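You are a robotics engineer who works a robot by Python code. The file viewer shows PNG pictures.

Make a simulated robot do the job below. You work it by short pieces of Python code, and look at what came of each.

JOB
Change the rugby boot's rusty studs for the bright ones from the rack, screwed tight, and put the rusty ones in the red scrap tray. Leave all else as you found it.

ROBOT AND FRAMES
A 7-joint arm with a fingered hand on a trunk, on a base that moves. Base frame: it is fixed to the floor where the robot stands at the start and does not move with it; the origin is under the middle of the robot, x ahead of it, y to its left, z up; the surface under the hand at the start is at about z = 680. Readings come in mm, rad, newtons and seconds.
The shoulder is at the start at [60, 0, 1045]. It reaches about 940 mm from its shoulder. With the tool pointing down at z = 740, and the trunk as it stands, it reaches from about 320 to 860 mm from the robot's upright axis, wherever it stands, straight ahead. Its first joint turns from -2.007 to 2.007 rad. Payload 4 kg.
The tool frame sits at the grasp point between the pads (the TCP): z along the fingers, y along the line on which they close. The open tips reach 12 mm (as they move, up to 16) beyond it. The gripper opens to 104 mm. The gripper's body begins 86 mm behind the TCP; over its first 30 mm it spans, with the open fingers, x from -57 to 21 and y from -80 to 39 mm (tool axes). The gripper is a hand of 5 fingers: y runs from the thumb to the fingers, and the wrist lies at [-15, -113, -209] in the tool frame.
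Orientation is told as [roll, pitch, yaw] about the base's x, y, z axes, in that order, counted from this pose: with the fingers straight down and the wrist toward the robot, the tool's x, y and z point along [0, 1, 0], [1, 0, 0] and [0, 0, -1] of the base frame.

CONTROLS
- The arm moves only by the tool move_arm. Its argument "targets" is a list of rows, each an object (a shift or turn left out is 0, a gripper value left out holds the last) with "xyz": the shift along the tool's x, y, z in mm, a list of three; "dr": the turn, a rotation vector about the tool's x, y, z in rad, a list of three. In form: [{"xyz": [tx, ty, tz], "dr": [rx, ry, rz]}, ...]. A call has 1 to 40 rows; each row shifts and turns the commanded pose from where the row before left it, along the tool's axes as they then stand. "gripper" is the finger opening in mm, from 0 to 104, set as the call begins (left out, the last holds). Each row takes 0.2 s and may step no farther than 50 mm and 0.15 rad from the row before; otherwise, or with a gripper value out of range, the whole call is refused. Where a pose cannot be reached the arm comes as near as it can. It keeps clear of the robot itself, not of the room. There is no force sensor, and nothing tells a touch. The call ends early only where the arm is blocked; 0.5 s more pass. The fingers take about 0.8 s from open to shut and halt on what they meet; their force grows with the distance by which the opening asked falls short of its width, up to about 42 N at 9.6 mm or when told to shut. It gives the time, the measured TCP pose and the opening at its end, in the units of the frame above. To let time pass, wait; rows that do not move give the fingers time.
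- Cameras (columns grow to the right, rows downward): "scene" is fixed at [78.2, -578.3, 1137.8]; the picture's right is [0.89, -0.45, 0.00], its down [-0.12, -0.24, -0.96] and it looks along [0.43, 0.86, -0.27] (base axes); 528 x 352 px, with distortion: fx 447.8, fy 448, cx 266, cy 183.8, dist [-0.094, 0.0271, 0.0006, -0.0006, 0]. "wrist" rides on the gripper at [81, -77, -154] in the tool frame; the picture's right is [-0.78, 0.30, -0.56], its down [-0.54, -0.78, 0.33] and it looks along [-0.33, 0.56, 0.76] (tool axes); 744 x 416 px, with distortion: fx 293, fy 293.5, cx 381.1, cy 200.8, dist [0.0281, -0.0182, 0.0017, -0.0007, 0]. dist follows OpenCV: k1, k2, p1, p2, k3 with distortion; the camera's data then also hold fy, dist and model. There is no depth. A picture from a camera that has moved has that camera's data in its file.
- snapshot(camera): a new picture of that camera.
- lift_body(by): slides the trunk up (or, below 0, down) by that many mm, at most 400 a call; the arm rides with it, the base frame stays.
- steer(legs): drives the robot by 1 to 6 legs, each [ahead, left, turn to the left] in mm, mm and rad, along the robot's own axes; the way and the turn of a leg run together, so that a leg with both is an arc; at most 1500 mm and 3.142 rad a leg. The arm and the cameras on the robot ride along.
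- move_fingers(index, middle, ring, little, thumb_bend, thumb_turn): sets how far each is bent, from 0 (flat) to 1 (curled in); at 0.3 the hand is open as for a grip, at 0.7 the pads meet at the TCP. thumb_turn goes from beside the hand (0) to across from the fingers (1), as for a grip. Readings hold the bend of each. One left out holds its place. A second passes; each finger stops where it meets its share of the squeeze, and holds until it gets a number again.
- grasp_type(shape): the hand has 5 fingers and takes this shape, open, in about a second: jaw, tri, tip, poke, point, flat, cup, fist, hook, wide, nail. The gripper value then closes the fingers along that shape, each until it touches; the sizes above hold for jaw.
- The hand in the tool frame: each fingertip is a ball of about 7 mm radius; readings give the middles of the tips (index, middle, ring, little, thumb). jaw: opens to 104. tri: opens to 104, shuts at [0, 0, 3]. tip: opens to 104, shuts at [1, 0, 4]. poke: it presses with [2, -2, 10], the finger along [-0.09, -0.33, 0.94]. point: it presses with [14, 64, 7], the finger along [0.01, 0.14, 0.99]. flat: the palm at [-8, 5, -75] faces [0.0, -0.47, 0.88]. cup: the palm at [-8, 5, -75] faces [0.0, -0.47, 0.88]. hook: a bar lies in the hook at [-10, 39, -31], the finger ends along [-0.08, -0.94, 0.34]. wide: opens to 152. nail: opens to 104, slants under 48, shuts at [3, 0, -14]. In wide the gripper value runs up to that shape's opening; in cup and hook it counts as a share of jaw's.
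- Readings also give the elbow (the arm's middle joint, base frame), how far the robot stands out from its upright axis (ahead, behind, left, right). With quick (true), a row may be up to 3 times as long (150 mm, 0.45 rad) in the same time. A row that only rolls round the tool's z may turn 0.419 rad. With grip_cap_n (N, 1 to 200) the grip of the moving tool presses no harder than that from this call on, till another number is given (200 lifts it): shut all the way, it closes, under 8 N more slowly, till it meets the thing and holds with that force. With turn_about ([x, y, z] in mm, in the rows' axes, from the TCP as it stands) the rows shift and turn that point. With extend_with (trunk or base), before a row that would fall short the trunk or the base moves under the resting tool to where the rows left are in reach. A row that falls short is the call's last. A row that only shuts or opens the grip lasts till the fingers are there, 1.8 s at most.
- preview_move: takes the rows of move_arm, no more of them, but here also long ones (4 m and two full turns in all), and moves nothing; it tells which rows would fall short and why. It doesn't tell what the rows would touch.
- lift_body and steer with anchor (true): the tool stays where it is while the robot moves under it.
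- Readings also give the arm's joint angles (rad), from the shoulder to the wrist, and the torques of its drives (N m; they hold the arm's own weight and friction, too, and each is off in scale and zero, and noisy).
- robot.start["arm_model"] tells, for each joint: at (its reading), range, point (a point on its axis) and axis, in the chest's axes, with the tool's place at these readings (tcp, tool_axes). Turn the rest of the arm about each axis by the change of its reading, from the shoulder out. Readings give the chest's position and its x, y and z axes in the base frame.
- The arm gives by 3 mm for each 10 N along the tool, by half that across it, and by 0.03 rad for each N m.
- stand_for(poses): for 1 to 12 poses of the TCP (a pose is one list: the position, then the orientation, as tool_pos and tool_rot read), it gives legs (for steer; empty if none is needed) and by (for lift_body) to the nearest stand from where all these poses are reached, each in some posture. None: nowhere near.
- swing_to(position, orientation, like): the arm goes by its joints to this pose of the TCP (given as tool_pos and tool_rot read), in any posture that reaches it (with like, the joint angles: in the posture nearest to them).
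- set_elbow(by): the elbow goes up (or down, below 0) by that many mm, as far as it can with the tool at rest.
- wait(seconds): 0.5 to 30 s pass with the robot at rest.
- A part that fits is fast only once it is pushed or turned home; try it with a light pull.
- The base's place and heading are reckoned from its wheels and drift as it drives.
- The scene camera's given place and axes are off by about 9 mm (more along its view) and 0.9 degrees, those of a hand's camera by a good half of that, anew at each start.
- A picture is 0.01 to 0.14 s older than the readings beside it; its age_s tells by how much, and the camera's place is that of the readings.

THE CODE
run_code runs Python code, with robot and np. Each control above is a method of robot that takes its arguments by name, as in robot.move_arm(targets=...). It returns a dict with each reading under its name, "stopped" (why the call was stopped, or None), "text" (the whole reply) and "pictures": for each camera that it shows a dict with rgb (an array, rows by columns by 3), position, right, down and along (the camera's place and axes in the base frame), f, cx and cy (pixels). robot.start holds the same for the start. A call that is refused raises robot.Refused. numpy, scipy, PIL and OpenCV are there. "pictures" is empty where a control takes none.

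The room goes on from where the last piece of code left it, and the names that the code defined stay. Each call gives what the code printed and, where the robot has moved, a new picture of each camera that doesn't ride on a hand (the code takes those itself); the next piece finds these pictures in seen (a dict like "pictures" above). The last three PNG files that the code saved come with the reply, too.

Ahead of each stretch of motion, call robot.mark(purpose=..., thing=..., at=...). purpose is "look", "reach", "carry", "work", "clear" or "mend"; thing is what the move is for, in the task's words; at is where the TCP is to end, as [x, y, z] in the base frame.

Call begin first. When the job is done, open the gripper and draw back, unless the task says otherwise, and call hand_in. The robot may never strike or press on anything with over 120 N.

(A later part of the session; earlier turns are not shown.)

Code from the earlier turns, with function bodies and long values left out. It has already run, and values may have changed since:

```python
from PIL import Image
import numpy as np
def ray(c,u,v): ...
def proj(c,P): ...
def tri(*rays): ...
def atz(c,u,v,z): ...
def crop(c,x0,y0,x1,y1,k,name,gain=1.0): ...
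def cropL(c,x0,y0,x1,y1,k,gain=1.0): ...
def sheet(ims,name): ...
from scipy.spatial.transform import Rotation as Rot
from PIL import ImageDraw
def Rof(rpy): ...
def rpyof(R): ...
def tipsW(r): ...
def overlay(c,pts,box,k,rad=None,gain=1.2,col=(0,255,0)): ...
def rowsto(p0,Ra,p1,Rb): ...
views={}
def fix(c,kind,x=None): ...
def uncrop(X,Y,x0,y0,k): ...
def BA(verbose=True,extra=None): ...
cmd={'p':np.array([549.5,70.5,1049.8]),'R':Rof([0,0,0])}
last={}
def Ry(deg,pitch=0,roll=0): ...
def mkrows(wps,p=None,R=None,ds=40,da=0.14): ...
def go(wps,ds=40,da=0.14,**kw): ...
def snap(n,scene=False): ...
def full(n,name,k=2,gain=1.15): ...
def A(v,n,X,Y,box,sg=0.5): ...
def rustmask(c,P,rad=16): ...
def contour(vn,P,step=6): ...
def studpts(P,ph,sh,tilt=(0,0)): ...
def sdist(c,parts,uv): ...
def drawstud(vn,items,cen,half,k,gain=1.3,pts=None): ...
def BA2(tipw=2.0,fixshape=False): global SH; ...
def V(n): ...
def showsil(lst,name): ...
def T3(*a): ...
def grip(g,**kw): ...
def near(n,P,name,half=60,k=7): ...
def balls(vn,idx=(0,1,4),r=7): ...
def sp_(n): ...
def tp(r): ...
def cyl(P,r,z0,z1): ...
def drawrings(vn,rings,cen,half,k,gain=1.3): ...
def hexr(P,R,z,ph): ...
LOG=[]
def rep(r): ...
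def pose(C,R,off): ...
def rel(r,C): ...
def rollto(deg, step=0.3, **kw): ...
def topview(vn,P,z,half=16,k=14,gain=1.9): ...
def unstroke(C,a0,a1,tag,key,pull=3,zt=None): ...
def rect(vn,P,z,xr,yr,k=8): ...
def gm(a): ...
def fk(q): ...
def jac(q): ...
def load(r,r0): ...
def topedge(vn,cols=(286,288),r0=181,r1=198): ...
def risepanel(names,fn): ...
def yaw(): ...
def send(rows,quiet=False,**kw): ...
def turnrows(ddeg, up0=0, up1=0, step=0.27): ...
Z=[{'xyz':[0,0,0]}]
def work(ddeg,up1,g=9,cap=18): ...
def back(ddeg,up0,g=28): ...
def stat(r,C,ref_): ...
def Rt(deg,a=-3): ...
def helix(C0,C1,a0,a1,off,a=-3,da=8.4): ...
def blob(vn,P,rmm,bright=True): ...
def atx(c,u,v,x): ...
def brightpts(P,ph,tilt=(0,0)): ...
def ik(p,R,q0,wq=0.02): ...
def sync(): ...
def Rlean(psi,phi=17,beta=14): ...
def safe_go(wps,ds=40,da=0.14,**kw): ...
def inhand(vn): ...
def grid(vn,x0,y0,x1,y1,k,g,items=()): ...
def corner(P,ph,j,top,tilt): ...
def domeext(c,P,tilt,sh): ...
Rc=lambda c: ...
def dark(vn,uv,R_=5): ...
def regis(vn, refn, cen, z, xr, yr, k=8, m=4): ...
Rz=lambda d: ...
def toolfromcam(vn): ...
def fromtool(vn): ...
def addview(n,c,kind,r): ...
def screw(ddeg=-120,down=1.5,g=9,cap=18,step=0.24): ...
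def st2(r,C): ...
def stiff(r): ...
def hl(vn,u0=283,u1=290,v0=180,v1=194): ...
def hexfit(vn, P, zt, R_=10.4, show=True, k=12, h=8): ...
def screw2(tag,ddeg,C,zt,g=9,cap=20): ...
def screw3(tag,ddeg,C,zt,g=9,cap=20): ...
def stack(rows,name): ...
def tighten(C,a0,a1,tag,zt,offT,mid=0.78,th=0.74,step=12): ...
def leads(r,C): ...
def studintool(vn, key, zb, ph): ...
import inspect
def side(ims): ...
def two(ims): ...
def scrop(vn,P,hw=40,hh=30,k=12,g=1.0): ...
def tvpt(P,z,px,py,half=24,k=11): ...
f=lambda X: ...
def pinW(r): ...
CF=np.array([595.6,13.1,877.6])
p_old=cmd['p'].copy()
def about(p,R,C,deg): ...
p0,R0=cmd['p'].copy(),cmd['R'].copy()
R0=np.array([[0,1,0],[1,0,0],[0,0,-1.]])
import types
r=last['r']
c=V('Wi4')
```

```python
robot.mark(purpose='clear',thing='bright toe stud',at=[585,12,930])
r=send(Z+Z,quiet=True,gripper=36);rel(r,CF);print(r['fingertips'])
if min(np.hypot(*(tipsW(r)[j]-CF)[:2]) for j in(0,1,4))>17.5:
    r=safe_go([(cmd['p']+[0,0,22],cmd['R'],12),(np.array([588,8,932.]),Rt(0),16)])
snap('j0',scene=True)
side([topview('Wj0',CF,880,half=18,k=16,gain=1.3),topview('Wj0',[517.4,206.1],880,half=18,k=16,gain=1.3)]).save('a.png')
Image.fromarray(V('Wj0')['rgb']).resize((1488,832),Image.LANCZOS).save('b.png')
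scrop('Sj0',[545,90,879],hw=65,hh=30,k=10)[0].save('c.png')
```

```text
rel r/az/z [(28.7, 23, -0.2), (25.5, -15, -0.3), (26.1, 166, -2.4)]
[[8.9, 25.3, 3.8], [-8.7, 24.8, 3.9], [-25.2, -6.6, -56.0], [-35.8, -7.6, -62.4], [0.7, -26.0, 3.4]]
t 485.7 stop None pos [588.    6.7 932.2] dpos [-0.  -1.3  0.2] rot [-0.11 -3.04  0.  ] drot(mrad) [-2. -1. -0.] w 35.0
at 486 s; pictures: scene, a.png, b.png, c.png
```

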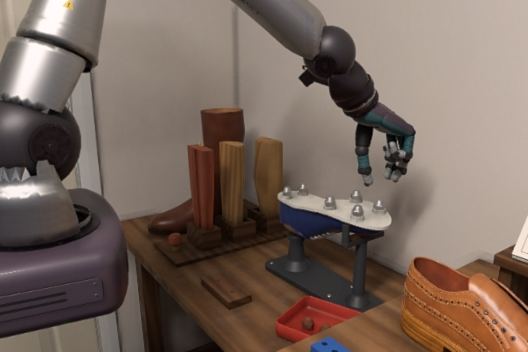

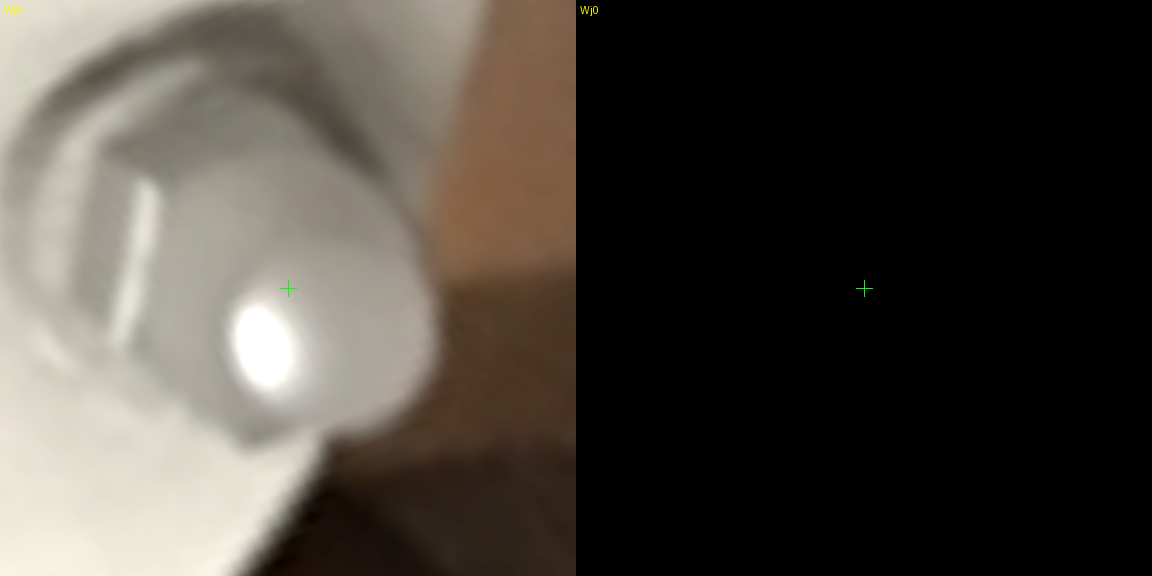

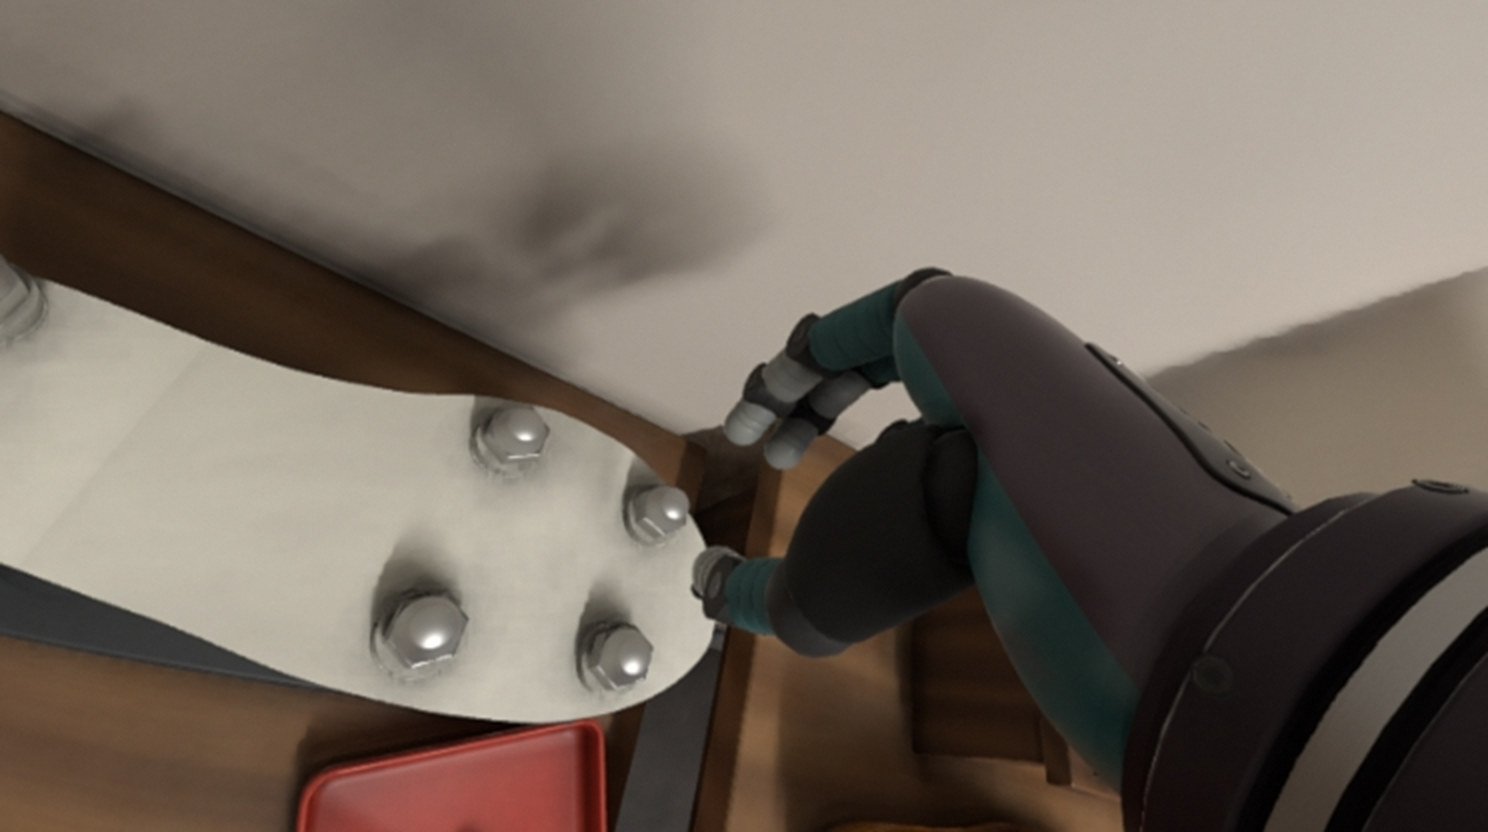

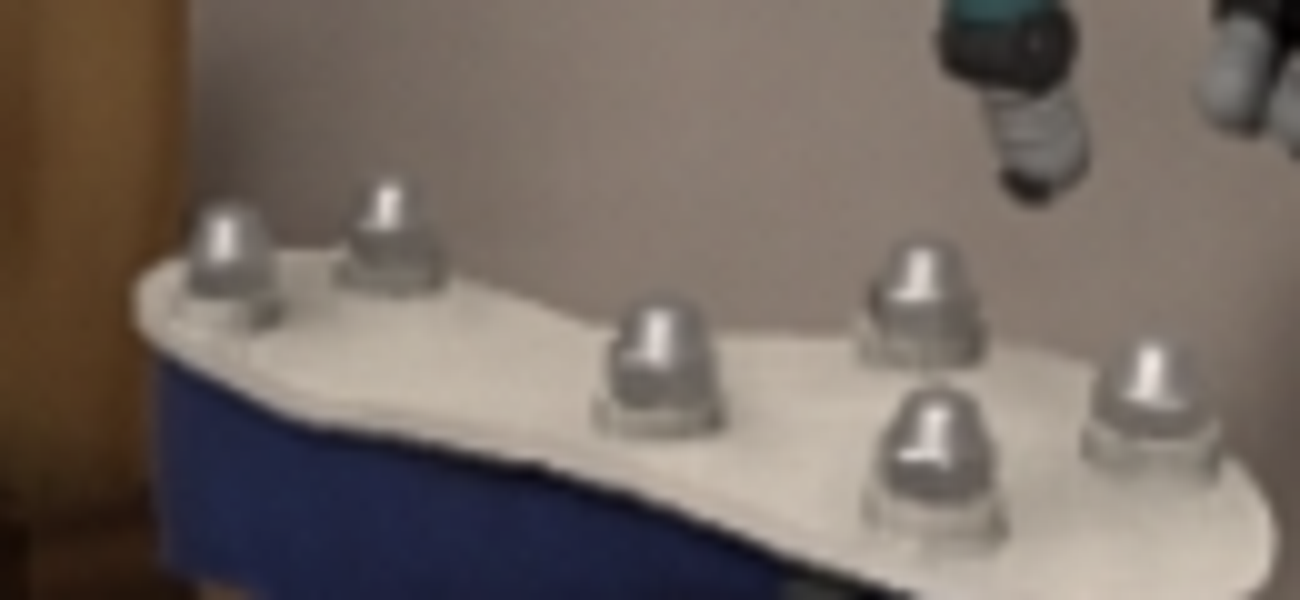

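```python
for k_,v in views.items():
    if k_[0]=='W':
        r_=v.get('r') 
        if r_ is not None and 150<r_['tool_pos'][1]<260 and r_['tool_pos'][0]>480:
            print(k_,r_['clock'],r_['tool_pos'],round(np.degrees(r_['tool_rot'][2])),r_['gripper_width'],end=' | ')
print(list(views['Wj0'].keys()))
```

```text
['c', 'kind', 'p', 'R', 'tips', 'c0']
at 486 s; pictures: none, as the robot has not moved
```

```python
for k_,v in views.items():
    if k_[0]=='W' and 150<v['p'][1]<260 and v['p'][0]>480:
        print(k_,np.round(v['p']).tolist(),round(np.degrees(np.arctan2(v['R'][1,1],v['R'][0,1]))),end=' | ')
```

```text
W1 [526.0, 162.0, 985.0] -50 | W2 [516.0, 204.0, 914.0] -105 | W3 [518.0, 205.0, 866.0] -142 | W4 [520.0, 205.0, 864.0] -142 | W5 [519.0, 206.0, 867.0] -42 | W6 [516.0, 207.0, 867.0] -82 | W7 [517.0, 208.0, 868.0] -82 | W8_0 [516.0, 207.0, 868.0] -73 | W8_1 [514.0, 207.0, 868.0] -63 | W9_0 [514.0, 205.0, 869.0] -53 | W9_1 [513.0, 204.0, 870.0] -43 | W10 [513.0, 207.0, 866.0] -86 | W11 [513.0, 210.0, 866.0] -86 | W12_0 [513.0, 209.0, 866.0] -74 | W12_1 [512.0, 207.0, 864.0] -62 | W12_2 [512.0, 207.0, 864.0] -50 | W13 [515.0, 208.0, 866.0] -142 | W14 [516.0, 208.0, 866.0] -142 | W15 [517.0, 206.0, 869.0] -90 | W16 [516.0, 205.0, 869.0] -38 | W17a [516.0, 207.0, 867.0] -143 | W17b [516.0, 205.0, 874.0] -37 | W18a [516.0, 207.0, 866.0] -143 | W18b [516.0, 203.0, 867.0] -37 | W19a [517.0, 207.0, 866.0] -143 | W19b [516.0, 206.0, 868.0] -37 | W20 [518.0, 206.0, 876.0] -35 | W21a [516.0, 206.0, 867.0] -143 | W21b [515.0, 205.0, 869.0] -37 | W22a [518.0, 206.0, 866.0] -143 | W22b [518.0, 207.0, 868.0] -37 | W23a [517.0, 207.0, 868.0] -143 | W23b [516.0, 206.0, 868.0] -37 | W24a [517.0, 207.0, 866.0] -143 | W24b [518.0, 206.0, 868.0] -37 | W25a [517.0, 207.0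, 866.0] -143 | W25b [516.0, 204.0, 868.0] -37 | W26a [517.0, 207.0, 865.0] -45 | W26b [519.0, 200.0, 870.0] -27 | W27 [517.0, 205.0, 867.0] -143 | W28b [516.0, 205.0, 868.0] -23 | W29a [515.0, 207.0, 867.0] -143 | W29b [517.0, 205.0, 869.0] -23 | W30o [516.0, 207.0, 866.0] -142 | W30a [518.0, 206.0, 865.0] -142 | W30b [516.0, 206.0, 871.0] -70 | W30c [516.0, 207.0, 874.0] -26 | W31 [484.0, 189.0, 895.0] -22 | W42 [494.0, 215.0, 872.0] -41 | W43 [496.0, 218.0, 858.0] -41 | W44 [496.0, 217.0, 853.0] -41 | W45 [503.0, 228.0, 853.0] -69 | W46 [504.0, 226.0, 852.0] -69 | W47 [517.0, 206.0, 900.0] -25 | W48b [517.0, 206.0, 864.0] -145 | W49a [516.0, 207.0, 867.0] -25 | W49b [518.0, 205.0, 865.0] -143 | W50a [516.0, 207.0, 865.0] -25 | W50b [518.0, 204.0, 865.0] -143 | W51a [516.0, 207.0, 864.0] -25 | W51b [516.0, 205.0, 865.0] -143 | W52a [517.0, 206.0, 867.0] -25 | W52b [519.0, 205.0, 865.0] -135 | W53a [516.0, 207.0, 865.0] -25 | W54o [522.0, 208.0, 865.0] -84 | W54a [517.0, 211.0, 865.0] -84 | W54_0 [520.0, 211.0, 865.0] -99 | W54_1 [521.0, 209.0, 865.0] -113 | W55_0 [522.0, 207.0, 864.0] -128 | W55_1 [523.0, 205.0, 864.0] -141 | W55o [521.0, 203.0, 865.0] -142 | W56o [519.0, 211.0, 863.0] -56 | W56a [521.0, 204.0, 863.0] -56 | W56_0 [520.0, 202.0, 862.0] -84 | W56_1 [519.0, 204.0, 863.0] -112 | W56_2 [517.0, 204.0, 863.0] -140 | W57 [518.0, 207.0, 890.0] -90 | W58o [517.0, 205.0, 866.0] -35 | W58a [518.0, 206.0, 864.0] -35 | W58b [518.0, 206.0, 863.0] -137 | W59o [518.0, 208.0, 864.0] -35 | W59m [518.0, 207.0, 866.0] -63 | W59b [519.0, 204.0, 864.0] -143 | W60o [516.0, 206.0, 865.0] -28 | W60m [517.0, 206.0, 865.0] -56 | W60b [518.0, 205.0, 865.0] -143 | W61o [516.0, 206.0, 865.0] -28 | W61m [519.0, 208.0, 865.0] -56 | W61b [518.0, 205.0, 864.0] -143 | W62o [518.0, 207.0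, 865.0] -28 | W62m [518.0, 209.0, 864.0] -56 | W62b [518.0, 205.0, 864.0] -143 | W63o [517.0, 208.0, 866.0] -28 | W63m [518.0, 208.0, 865.0] -56 | W63b [520.0, 202.0, 864.0] -143 | W64o [520.0, 208.0, 866.0] -91 | W64a [520.0, 215.0, 864.0] -90 | W64_0 [520.0, 214.0, 864.0] -102 | W64_1 [520.0, 214.0, 864.0] -115 | W64_2 [523.0, 211.0, 867.0] -127 | W65 [523.0, 208.0, 887.0] -82 | W66o [524.0, 207.0, 865.0] -82 | W66a [522.0, 209.0, 866.0] -82 | W66_0 [523.0, 208.0, 866.0] -97 | W66_1 [525.0, 207.0, 866.0] -111 | W66_2 [517.0, 203.0, 868.0] -127 | W67 [535.0, 170.0, 915.0] -112 |
at 486 s; pictures: none, as the robot has not moved
```

```python
HS=np.array([517.4,206.1,0])
def tv(v,z,P=HS):return topview(v,P,z,half=16,k=10,gain=1.3)
def gridim(ims,n):
    rows_=[side(ims[i:i+n]) for i in range(0,len(ims),n)];im=Image.new('RGB',(rows_[0].width,sum(x.height for x in rows_)));y=0
    for x in rows_:im.paste(x,(0,y));y+=x.height
    return im
gridim([tv('W47',views['W47']['p'][2]-0.5,views['W47']['p']),tv('W48b',867),tv('W49a',867),tv('W50a',867),tv('W62o',864.5),tv('W63o',864),tv('W63m',864),tv('W64o',864),tv('W65',864),tv('W66o',864),tv('W67',864),tv('Wg0',864)],4).save('a.png')
print([k for k in views if k[1:3] in('46','47','48')])
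```

```text
['W46', 'S46', 'W47', 'S47', 'W48b', 'S48b']
at 486 s; pictures: a.png
```

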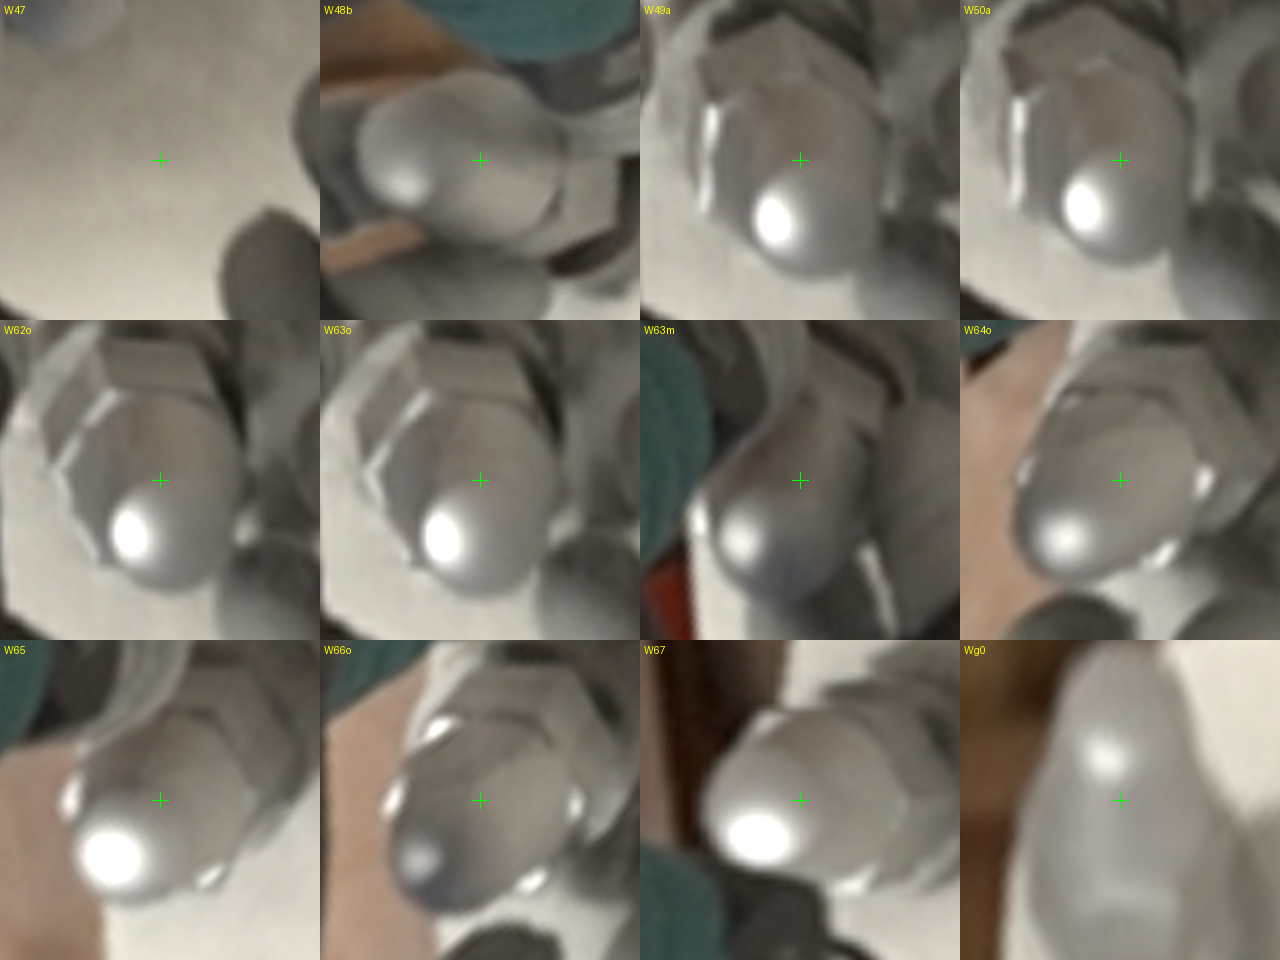

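```python
gridim([tv(v,864) for v in('W63b','W64o','W64a','W64_0','W64_1','W64_2','W66o','W66a','W66_0','W66_1','W66_2','W67')],4).save('a.png')
for v in('W64a','W64_0','W64_1','W64_2','W66a','W66_0','W66_1','W66_2'):
    w_=views[v];T=(np.array(w_['p'])+np.array(w_['tips'])@w_['R'].T-[517.4,206.1,0])[[0,1,4]]
    print(v,[(round(float(np.hypot(t[0],t[1])),1),round(float(np.degrees(np.arctan2(t[1],t[0]))))) for t in T])
c=V('Wf0');Image.fromarray(c['rgb']).crop((555,25,640,110)).resize((850,850),Image.BICUBIC).save('b.png')
```

```text
W64a [(19.2, -51), (16.0, 117), (12.6, 70)]
W64_0 [(17.1, -65), (19.7, 101), (14.4, 67)]
W64_1 [(17.1, -87), (20.2, 94), (13.8, 62)]
W64_2 [(17.0, -90), (19.8, 72), (11.9, 26)]
W66a [(24.0, -45), (14.3, -97), (13.3, 74)]
W66_0 [(24.6, -58), (16.1, -103), (10.8, 90)]
W66_1 [(24.5, -69), (15.4, -111), (10.9, 83)]
W66_2 [(26.8, -102), (13.0, -161), (11.0, 173)]
at 486 s; pictures: a.png, b.png
```

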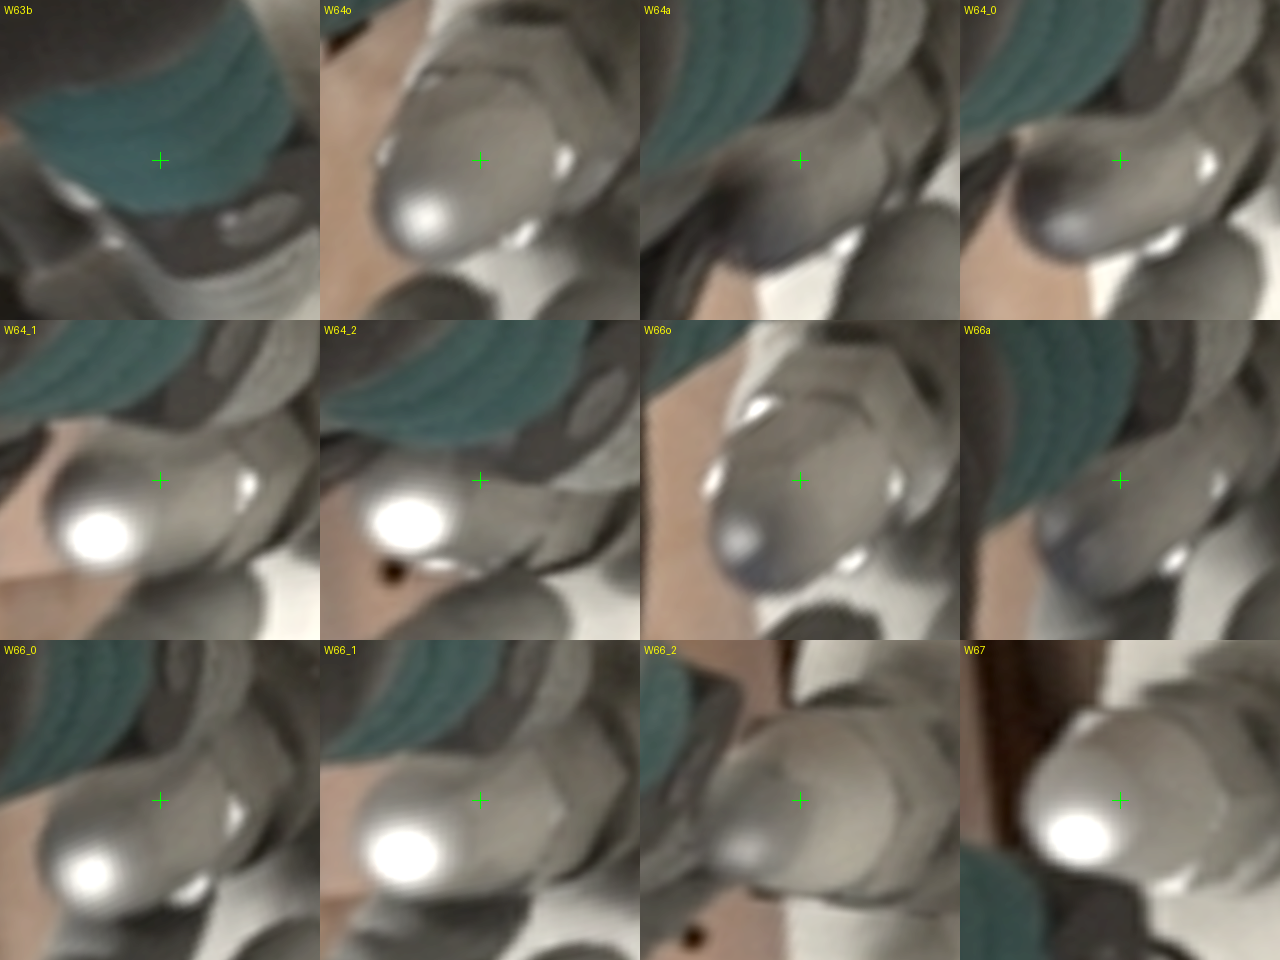

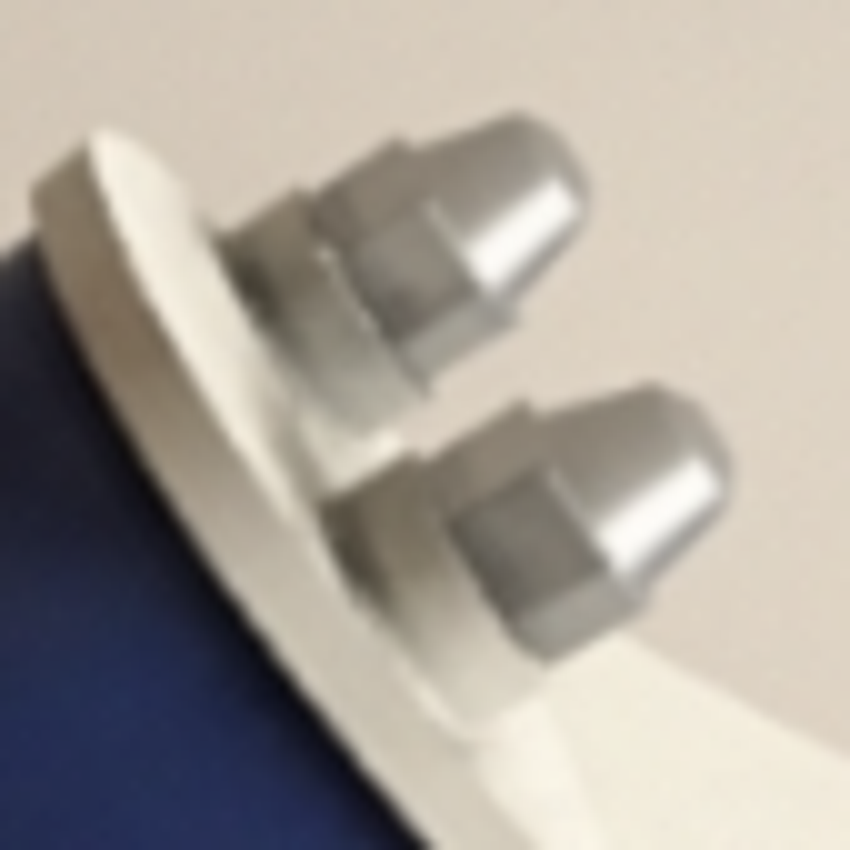

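```python
def tv2(v,z,P=HS):return topview(v,P,z,half=17,k=12,gain=1.3)
gridim([tv2('W43',872),tv2('W44',867),tv2('W45',867),tv2('W46',867),tv2('W47',867),tv2('W67',864)],3).save('a.png')
for v in('W42','W43','W44','W45','W46','W47'):print(v,views[v]['p'],np.round(views[v]['R'][:,2],2))
```

```text
W42 [493.7 215.2 872.4] [ 0.36  0.06 -0.93]
W43 [496.2 218.4 858.3] [ 0.39  0.06 -0.92]
W44 [495.5 217.3 853.4] [ 0.39  0.06 -0.92]
W45 [503.4 227.6 853. ] [ 0.38 -0.13 -0.92]
W46 [503.7 226.3 851.7] [ 0.38 -0.13 -0.92]
W47 [517.3 205.9 899.6] [ 0.04 -0.02 -1.  ]
at 486 s; pictures: a.png
```

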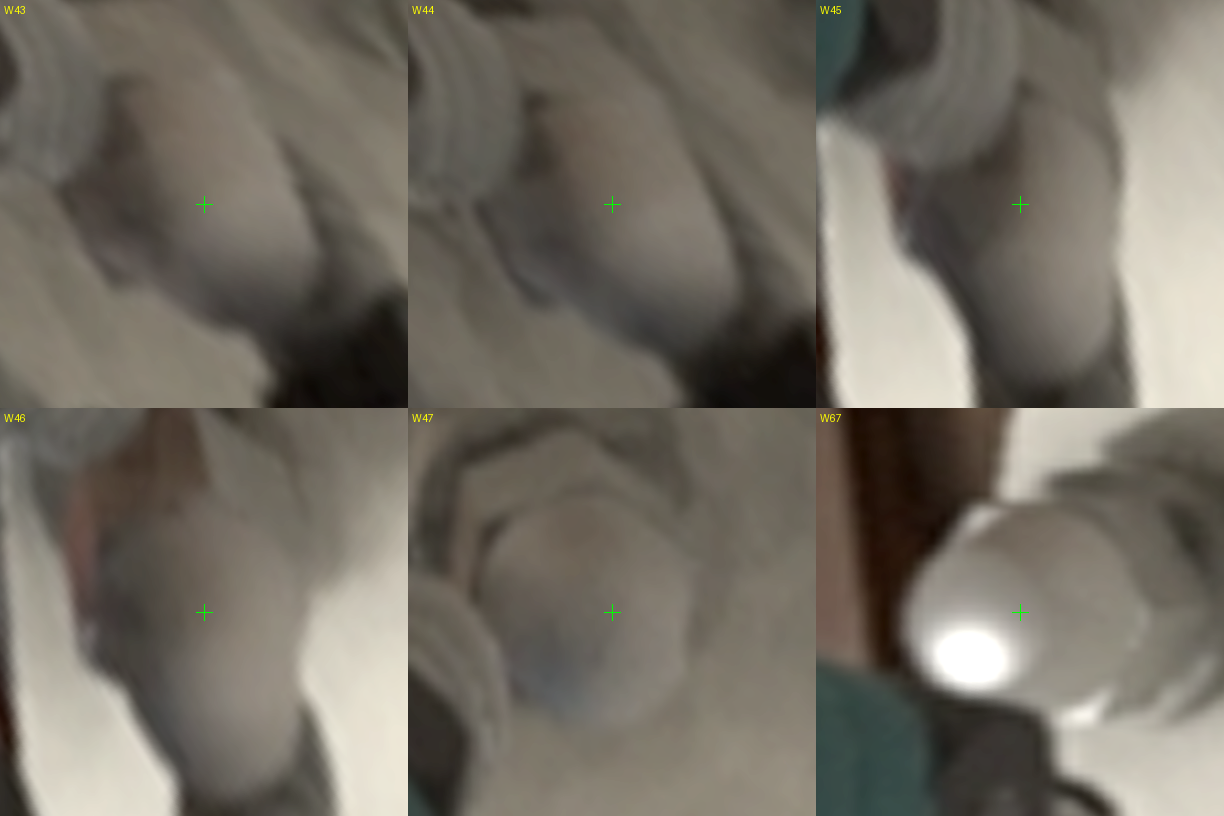

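```python
CH=np.array([517.4,206.1,861.6]);offT=[-4.2,0,3.4];PSI=-25.5
robot.mark(purpose='reach',thing='bright heel stud',at=[float(a) for a in pose(CH,Rt(PSI),offT)[0]])
r=safe_go([(np.array([545,140,925.]),Rt(-18)),pose(CH+[0,0,40],Rt(PSI),offT),pose(CH+[0,0,18],Rt(PSI),offT)+(12,)],gripper=31)
leads(r,CH);snap('k0');print(r['joint angles'])
topview('Wk0',CH,864,half=24,k=14,gain=1.3).save('a.png')
Image.fromarray(V('Wk0')['rgb']).resize((1488,832),Image.LANCZOS).save('b.png')
```

```text
t 487.8 stop None pos [517.8 209.5 884.2] dpos [-1.25 -0.47  1.2 ] rot [ -0.06  -2.92 -25.61] drot(mrad) [-0.  2. -2.] w 31.2
   in hand axes, from the stud: [[11.9, 21.8, -19.0], [-6.3, 23.1, -18.1], [2.0, -23.8, -19.0]]
[-1.525, 1.087, -1.333, 1.847, 0.843, 0.578, 0.454]
at 488 s; pictures: scene, a.png, b.png
```

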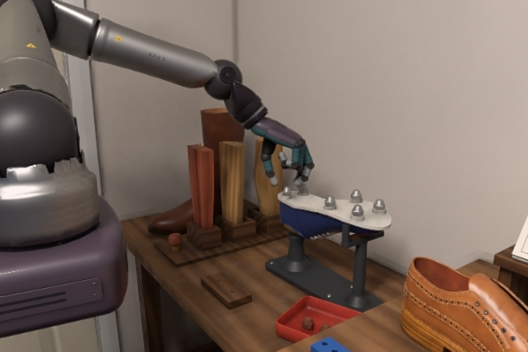

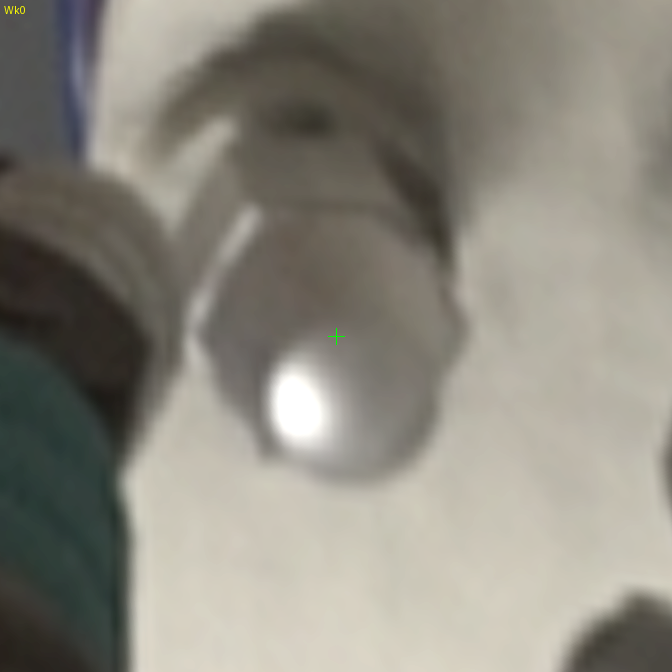

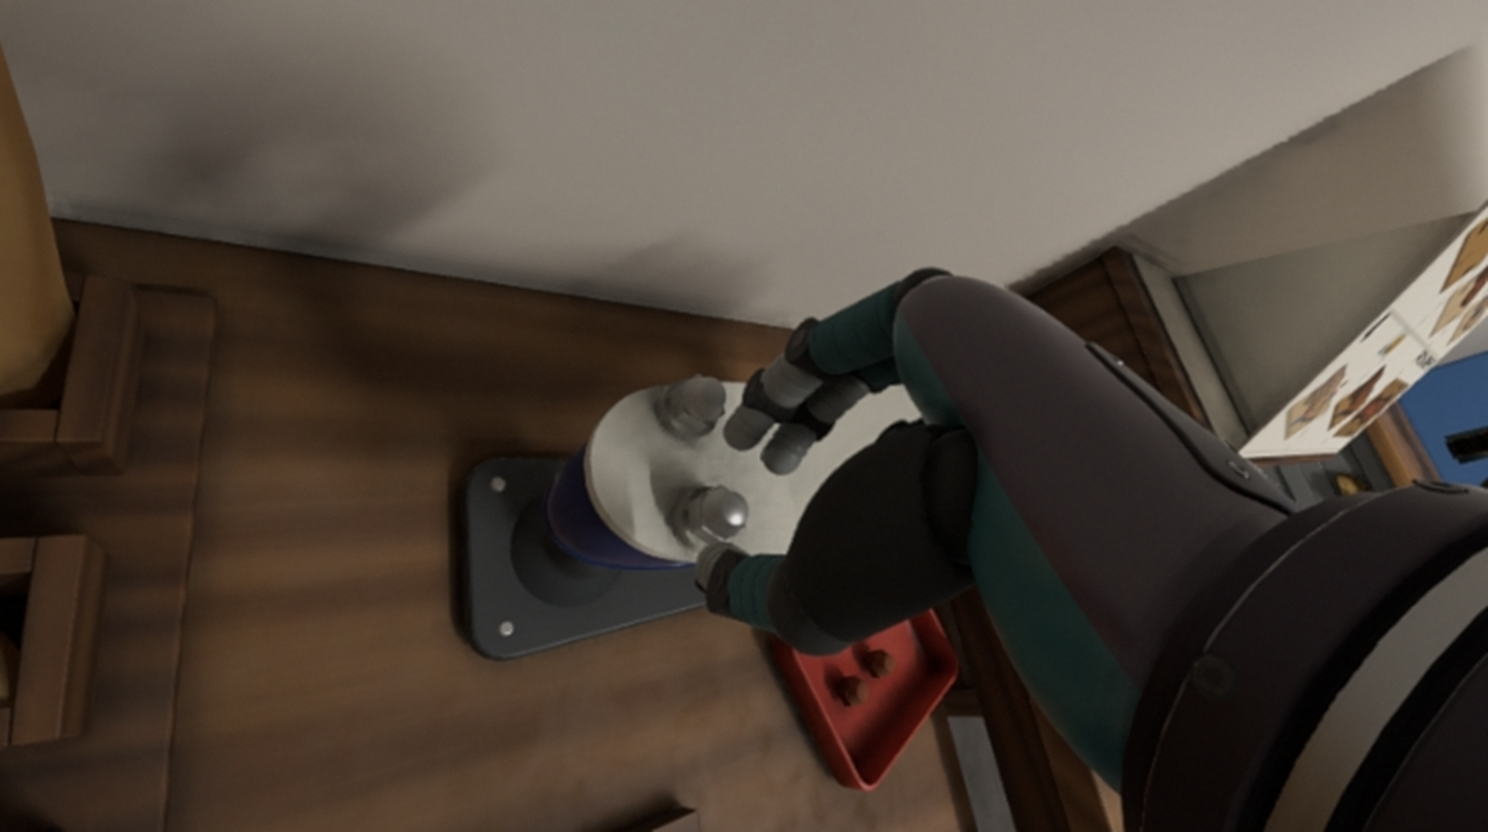

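```python
im=topview('Wk0',[535,210],864,half=45,k=10,gain=1.3);d=ImageDraw.Draw(im)
for psi,col in((-25.5,(255,0,0)),(-85.5,(0,120,255))):
    p_,R_=pose(CH,Rt(psi),offT)
    for t in([8.8,22.5,3.6],[-8.8,22.5,3.6],[0,-22.5,3]):
        q=p_+R_@np.array(t);x,y=(q[0]-535+45)*10,(45-(q[1]-210))*10;d.ellipse([x-70,y-70,x+70,y+70],outline=col)
im.save('a.png')
```

```text
at 488 s; pictures: a.png
```

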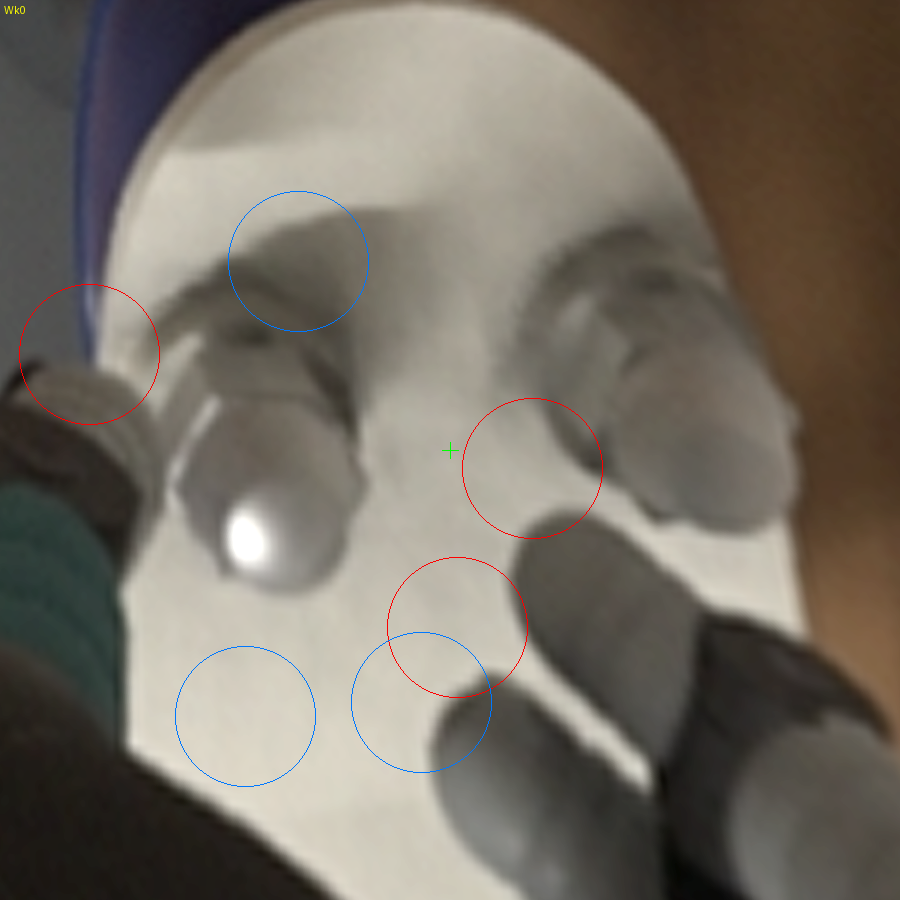

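```python
CH=np.array([517.2,206.3,861.4]);PSI=-82.5
r=safe_go(helix(CH+[0,0,18],CH+[0,0,6],-25.5,PSI,offT,da=8.2)+[pose(CH,Rt(PSI),offT)+(6,)],da=0.149)
st2(r,CH);leads(r,CH);snap('k1');print(r['joint angles'],r['fingertips'])
topview('Wk1',CH,864,half=28,k=12,gain=1.4).save('a.png')
```

```text
t 489.9 stop None pos [521.  207.6 865. ] dpos [-0.34  0.58  0.2 ] rot [  0.29  -3.15 -82.56] drot(mrad) [-2. -5. -1.] w 31.2
t 489.9 d [-0.34  0.58  0.2 ] dyaw -1 w 31.2 x [8.7, -9.5, -1.2] y [21.8, 23.1, -23.8] z [ 1.2  0.3 -1.3] j7 1.482
   in hand axes, from the stud: [[12.7, 21.2, -0.0], [-5.5, 22.5, 0.9], [2.8, -24.4, -0.0]]
[-1.34, 1.438, -1.494, 1.382, 0.73, 1.426, 1.482] [[8.7, 21.8, 3.6], [-9.5, 23.1, 4.5], [-25.0, -7.5, -55.5], [-35.8, -7.6, -62.4], [-1.2, -23.8, 3.6]]
at 490 s; pictures: scene, a.png
```

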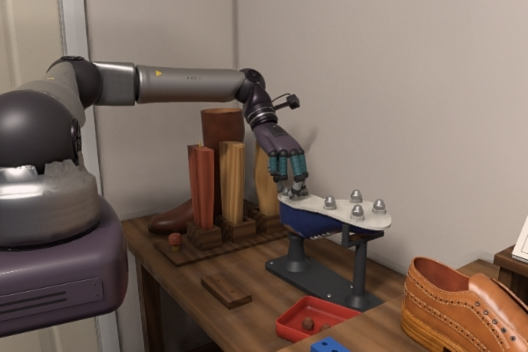

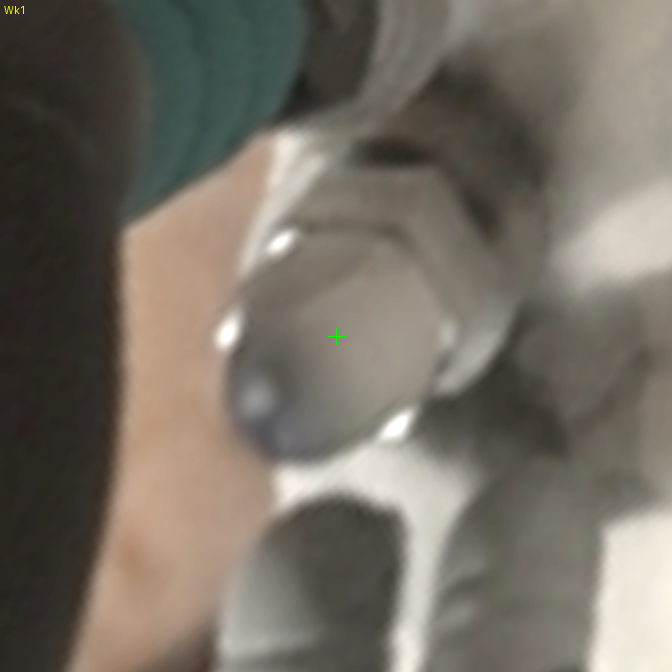

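```python
robot.mark(purpose='work',thing='tighten the bright heel stud',at=[float(a) for a in cmd['p']])
r=send(Z*4,quiet=True,gripper=0,grip_cap_n=200);st2(r,CH);rel(r,CH);leads(r,CH);snap('k2');print(r['bend'],r['fingertips'],r['joint torques'])
side([topview('Wk1',CH,864,half=22,k=12,gain=1.4),topview('Wk2',CH,864,half=22,k=12,gain=1.4)]).save('a.png')
```

```text
t 492.4 d [-0.24  2.78  0.5 ] dyaw 4 w 3.5 x [4.8, -7.8, -1.0] y [-7.2, 17.5, -9.8] z [ 4.4 -0.1  1.4] j7 1.48
   rel r/az/z [(13.7, 56, 4.4), (15.2, -95, -0.1), (13.1, 83, 1.4)]
   in hand axes, from the stud: [[9.2, -9.9, -4.9], [-3.4, 14.8, 1.0], [3.4, -12.5, -2.1]]
[0.75, 0.62, 1.0, 1.0, 0.66, 1.0] [[4.8, -7.2, -0.9], [-7.8, 17.5, 5.0], [-25.1, -5.7, -65.1], [-36.3, -5.1, -69.4], [-1.0, -9.8, 1.9]] [3.7, -16.29, -6.95, 0.58, -1.8, 0.42, 0.23]
at 492 s; pictures: scene, a.png
```

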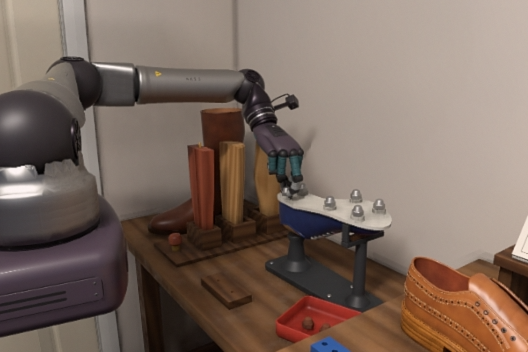

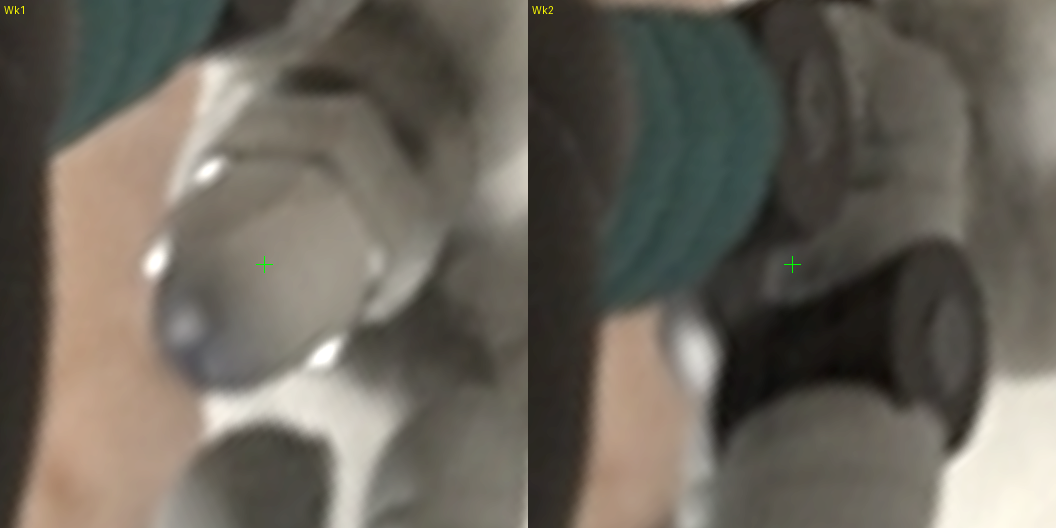

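```python
r=robot.move_fingers(index=0.54);rep(r);st2(r,CH);rel(r,CH);leads(r,CH);snap('k3');print(r['bend'],r['fingertips'],r['joint torques'])
sync()
side([topview('Wk1',CH,864,half=22,k=12,gain=1.4),topview('Wk3',CH,864,half=22,k=12,gain=1.4)]).save('a.png')
```

```text
t 493.3 stop None pos [522.8 211.  868.2] dpos [1.46 3.98 3.4 ] rot [  0.46  -2.81 -82.28] drot(mrad) [ 4. -7.  4.] w 0.2
t 493.3 d [1.46 3.98 3.4 ] dyaw 4 w 0.2 x [5.6, -9.2, -1.2] y [3.9, 17.9, -1.7] z [8.3 2.  8.2] j7 1.48
   rel r/az/z [(11.8, 8, 8.3), (14.6, -94, 2.0), (7.5, 57, 8.2)]
   in hand axes, from the stud: [[11.8, 0.3, -8.2], [-3.0, 14.3, -1.3], [5.0, -5.3, -8.4]]
[0.73, 0.6, 1.0, 1.0, 0.7, 1.0] [[5.6, 3.9, -1.3], [-9.2, 17.9, 5.6], [-25.2, -5.0, -64.8], [-36.6, -6.4, -71.4], [-1.2, -1.7, -1.5]] [4.87, -13.86, -4.19, 3.62, -2.33, 1.05, -0.07]
sync: cmd - measured [-1.49 -3.87 -3.22] [-4.95  7.97 -3.38] rms 0.26 vs tracked [-0.03  0.11  0.18]
at 493 s; pictures: scene, a.png
```

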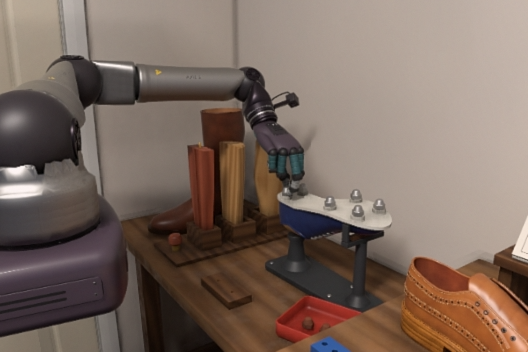

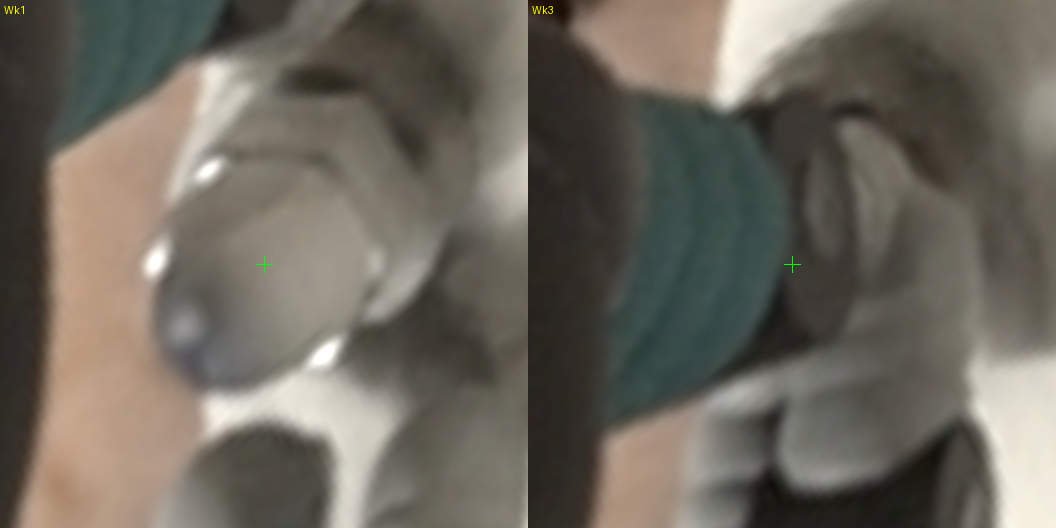

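```python
robot.mark(purpose='mend',thing='free the fingers from the bright heel stud',at=[float(a) for a in cmd['p']+[0,0,14]])
rows,_,_=mkrows([(cmd['p']+[2,1,14],cmd['R'],8)])
r=send(rows+Z,quiet=True,gripper=31);st2(r,CH);rel(r,CH);print(r['bend'],r['fingertips']);snap('k4')
side([topview('Wk1',CH,864,half=22,k=12,gain=1.4),topview('Wk4',CH,864,half=22,k=12,gain=1.4)]).save('a.png')
```

```text
t 494.5 d [-0.81  0.17 -0.08] dyaw -1 w 29.4 x [8.0, -8.9, 0.5] y [20.4, 23.5, -22.7] z [14.7 15.3 13. ] j7 1.464
   rel r/az/z [(23.6, -47, 14.7), (22.6, -91, 15.3), (24.5, 83, 13.0)]
[0.6, 0.57, 0.96, 0.98, 0.59, 1.0] [[8.0, 20.4, 3.9], [-8.9, 23.5, 3.4], [-24.9, -6.7, -57.2], [-36.5, -7.3, -62.9], [0.5, -22.7, 3.3]]
at 495 s; pictures: scene, a.png
```

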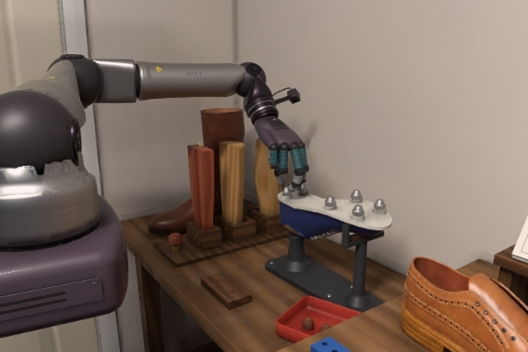

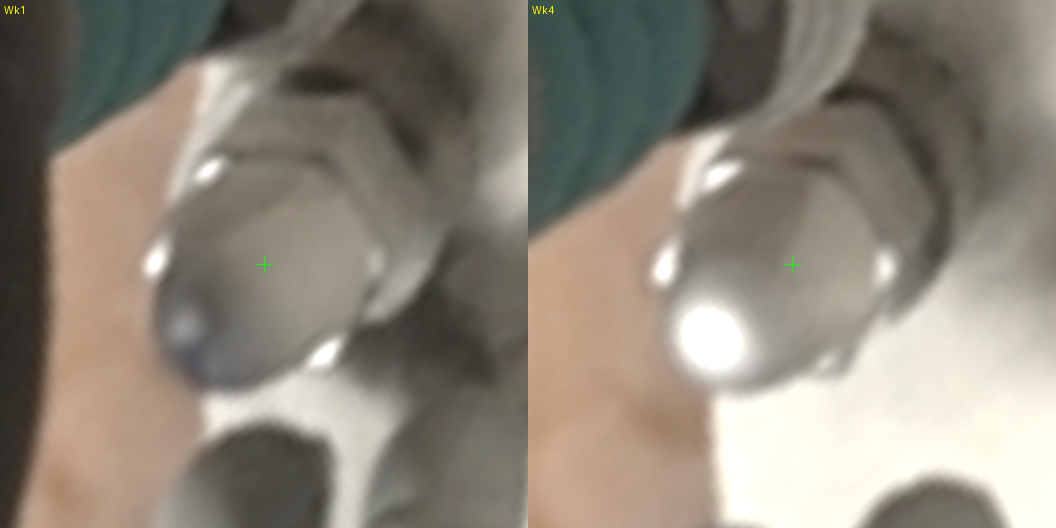

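```python
CH=np.array([517.2,206.3,859.9]);offT=[-5.2,0,3.4]
robot.mark(purpose='work',thing='tighten the bright heel stud',at=[float(a) for a in pose(CH,Rt(PSI),offT)[0]])
r=safe_go([pose(CH,Rt(PSI),offT)+(8,)]);st2(r,CH);leads(r,CH);snap('k5')
topview('Wk5',CH,864,half=28,k=12,gain=1.4).save('a.png')
```

```text
t 495.5 stop None pos [522.6 208.2 861.5] dpos [ 0.27  1.04 -1.8 ] rot [  0.17  -3.04 -82.51] drot(mrad) [-0. -3.  0.] w 29.4
t 495.5 d [ 0.27  1.04 -1.8 ] dyaw 0 w 29.4 x [9.0, -8.9, 0.5] y [23.0, 23.5, -22.7] z [-0.6 -0.6 -2.9] j7 1.478
   in hand axes, from the stud: [[14.6, 21.9, 1.9], [-3.3, 22.4, 1.8], [6.1, -23.8, 1.7]]
at 496 s; pictures: scene, a.png
```

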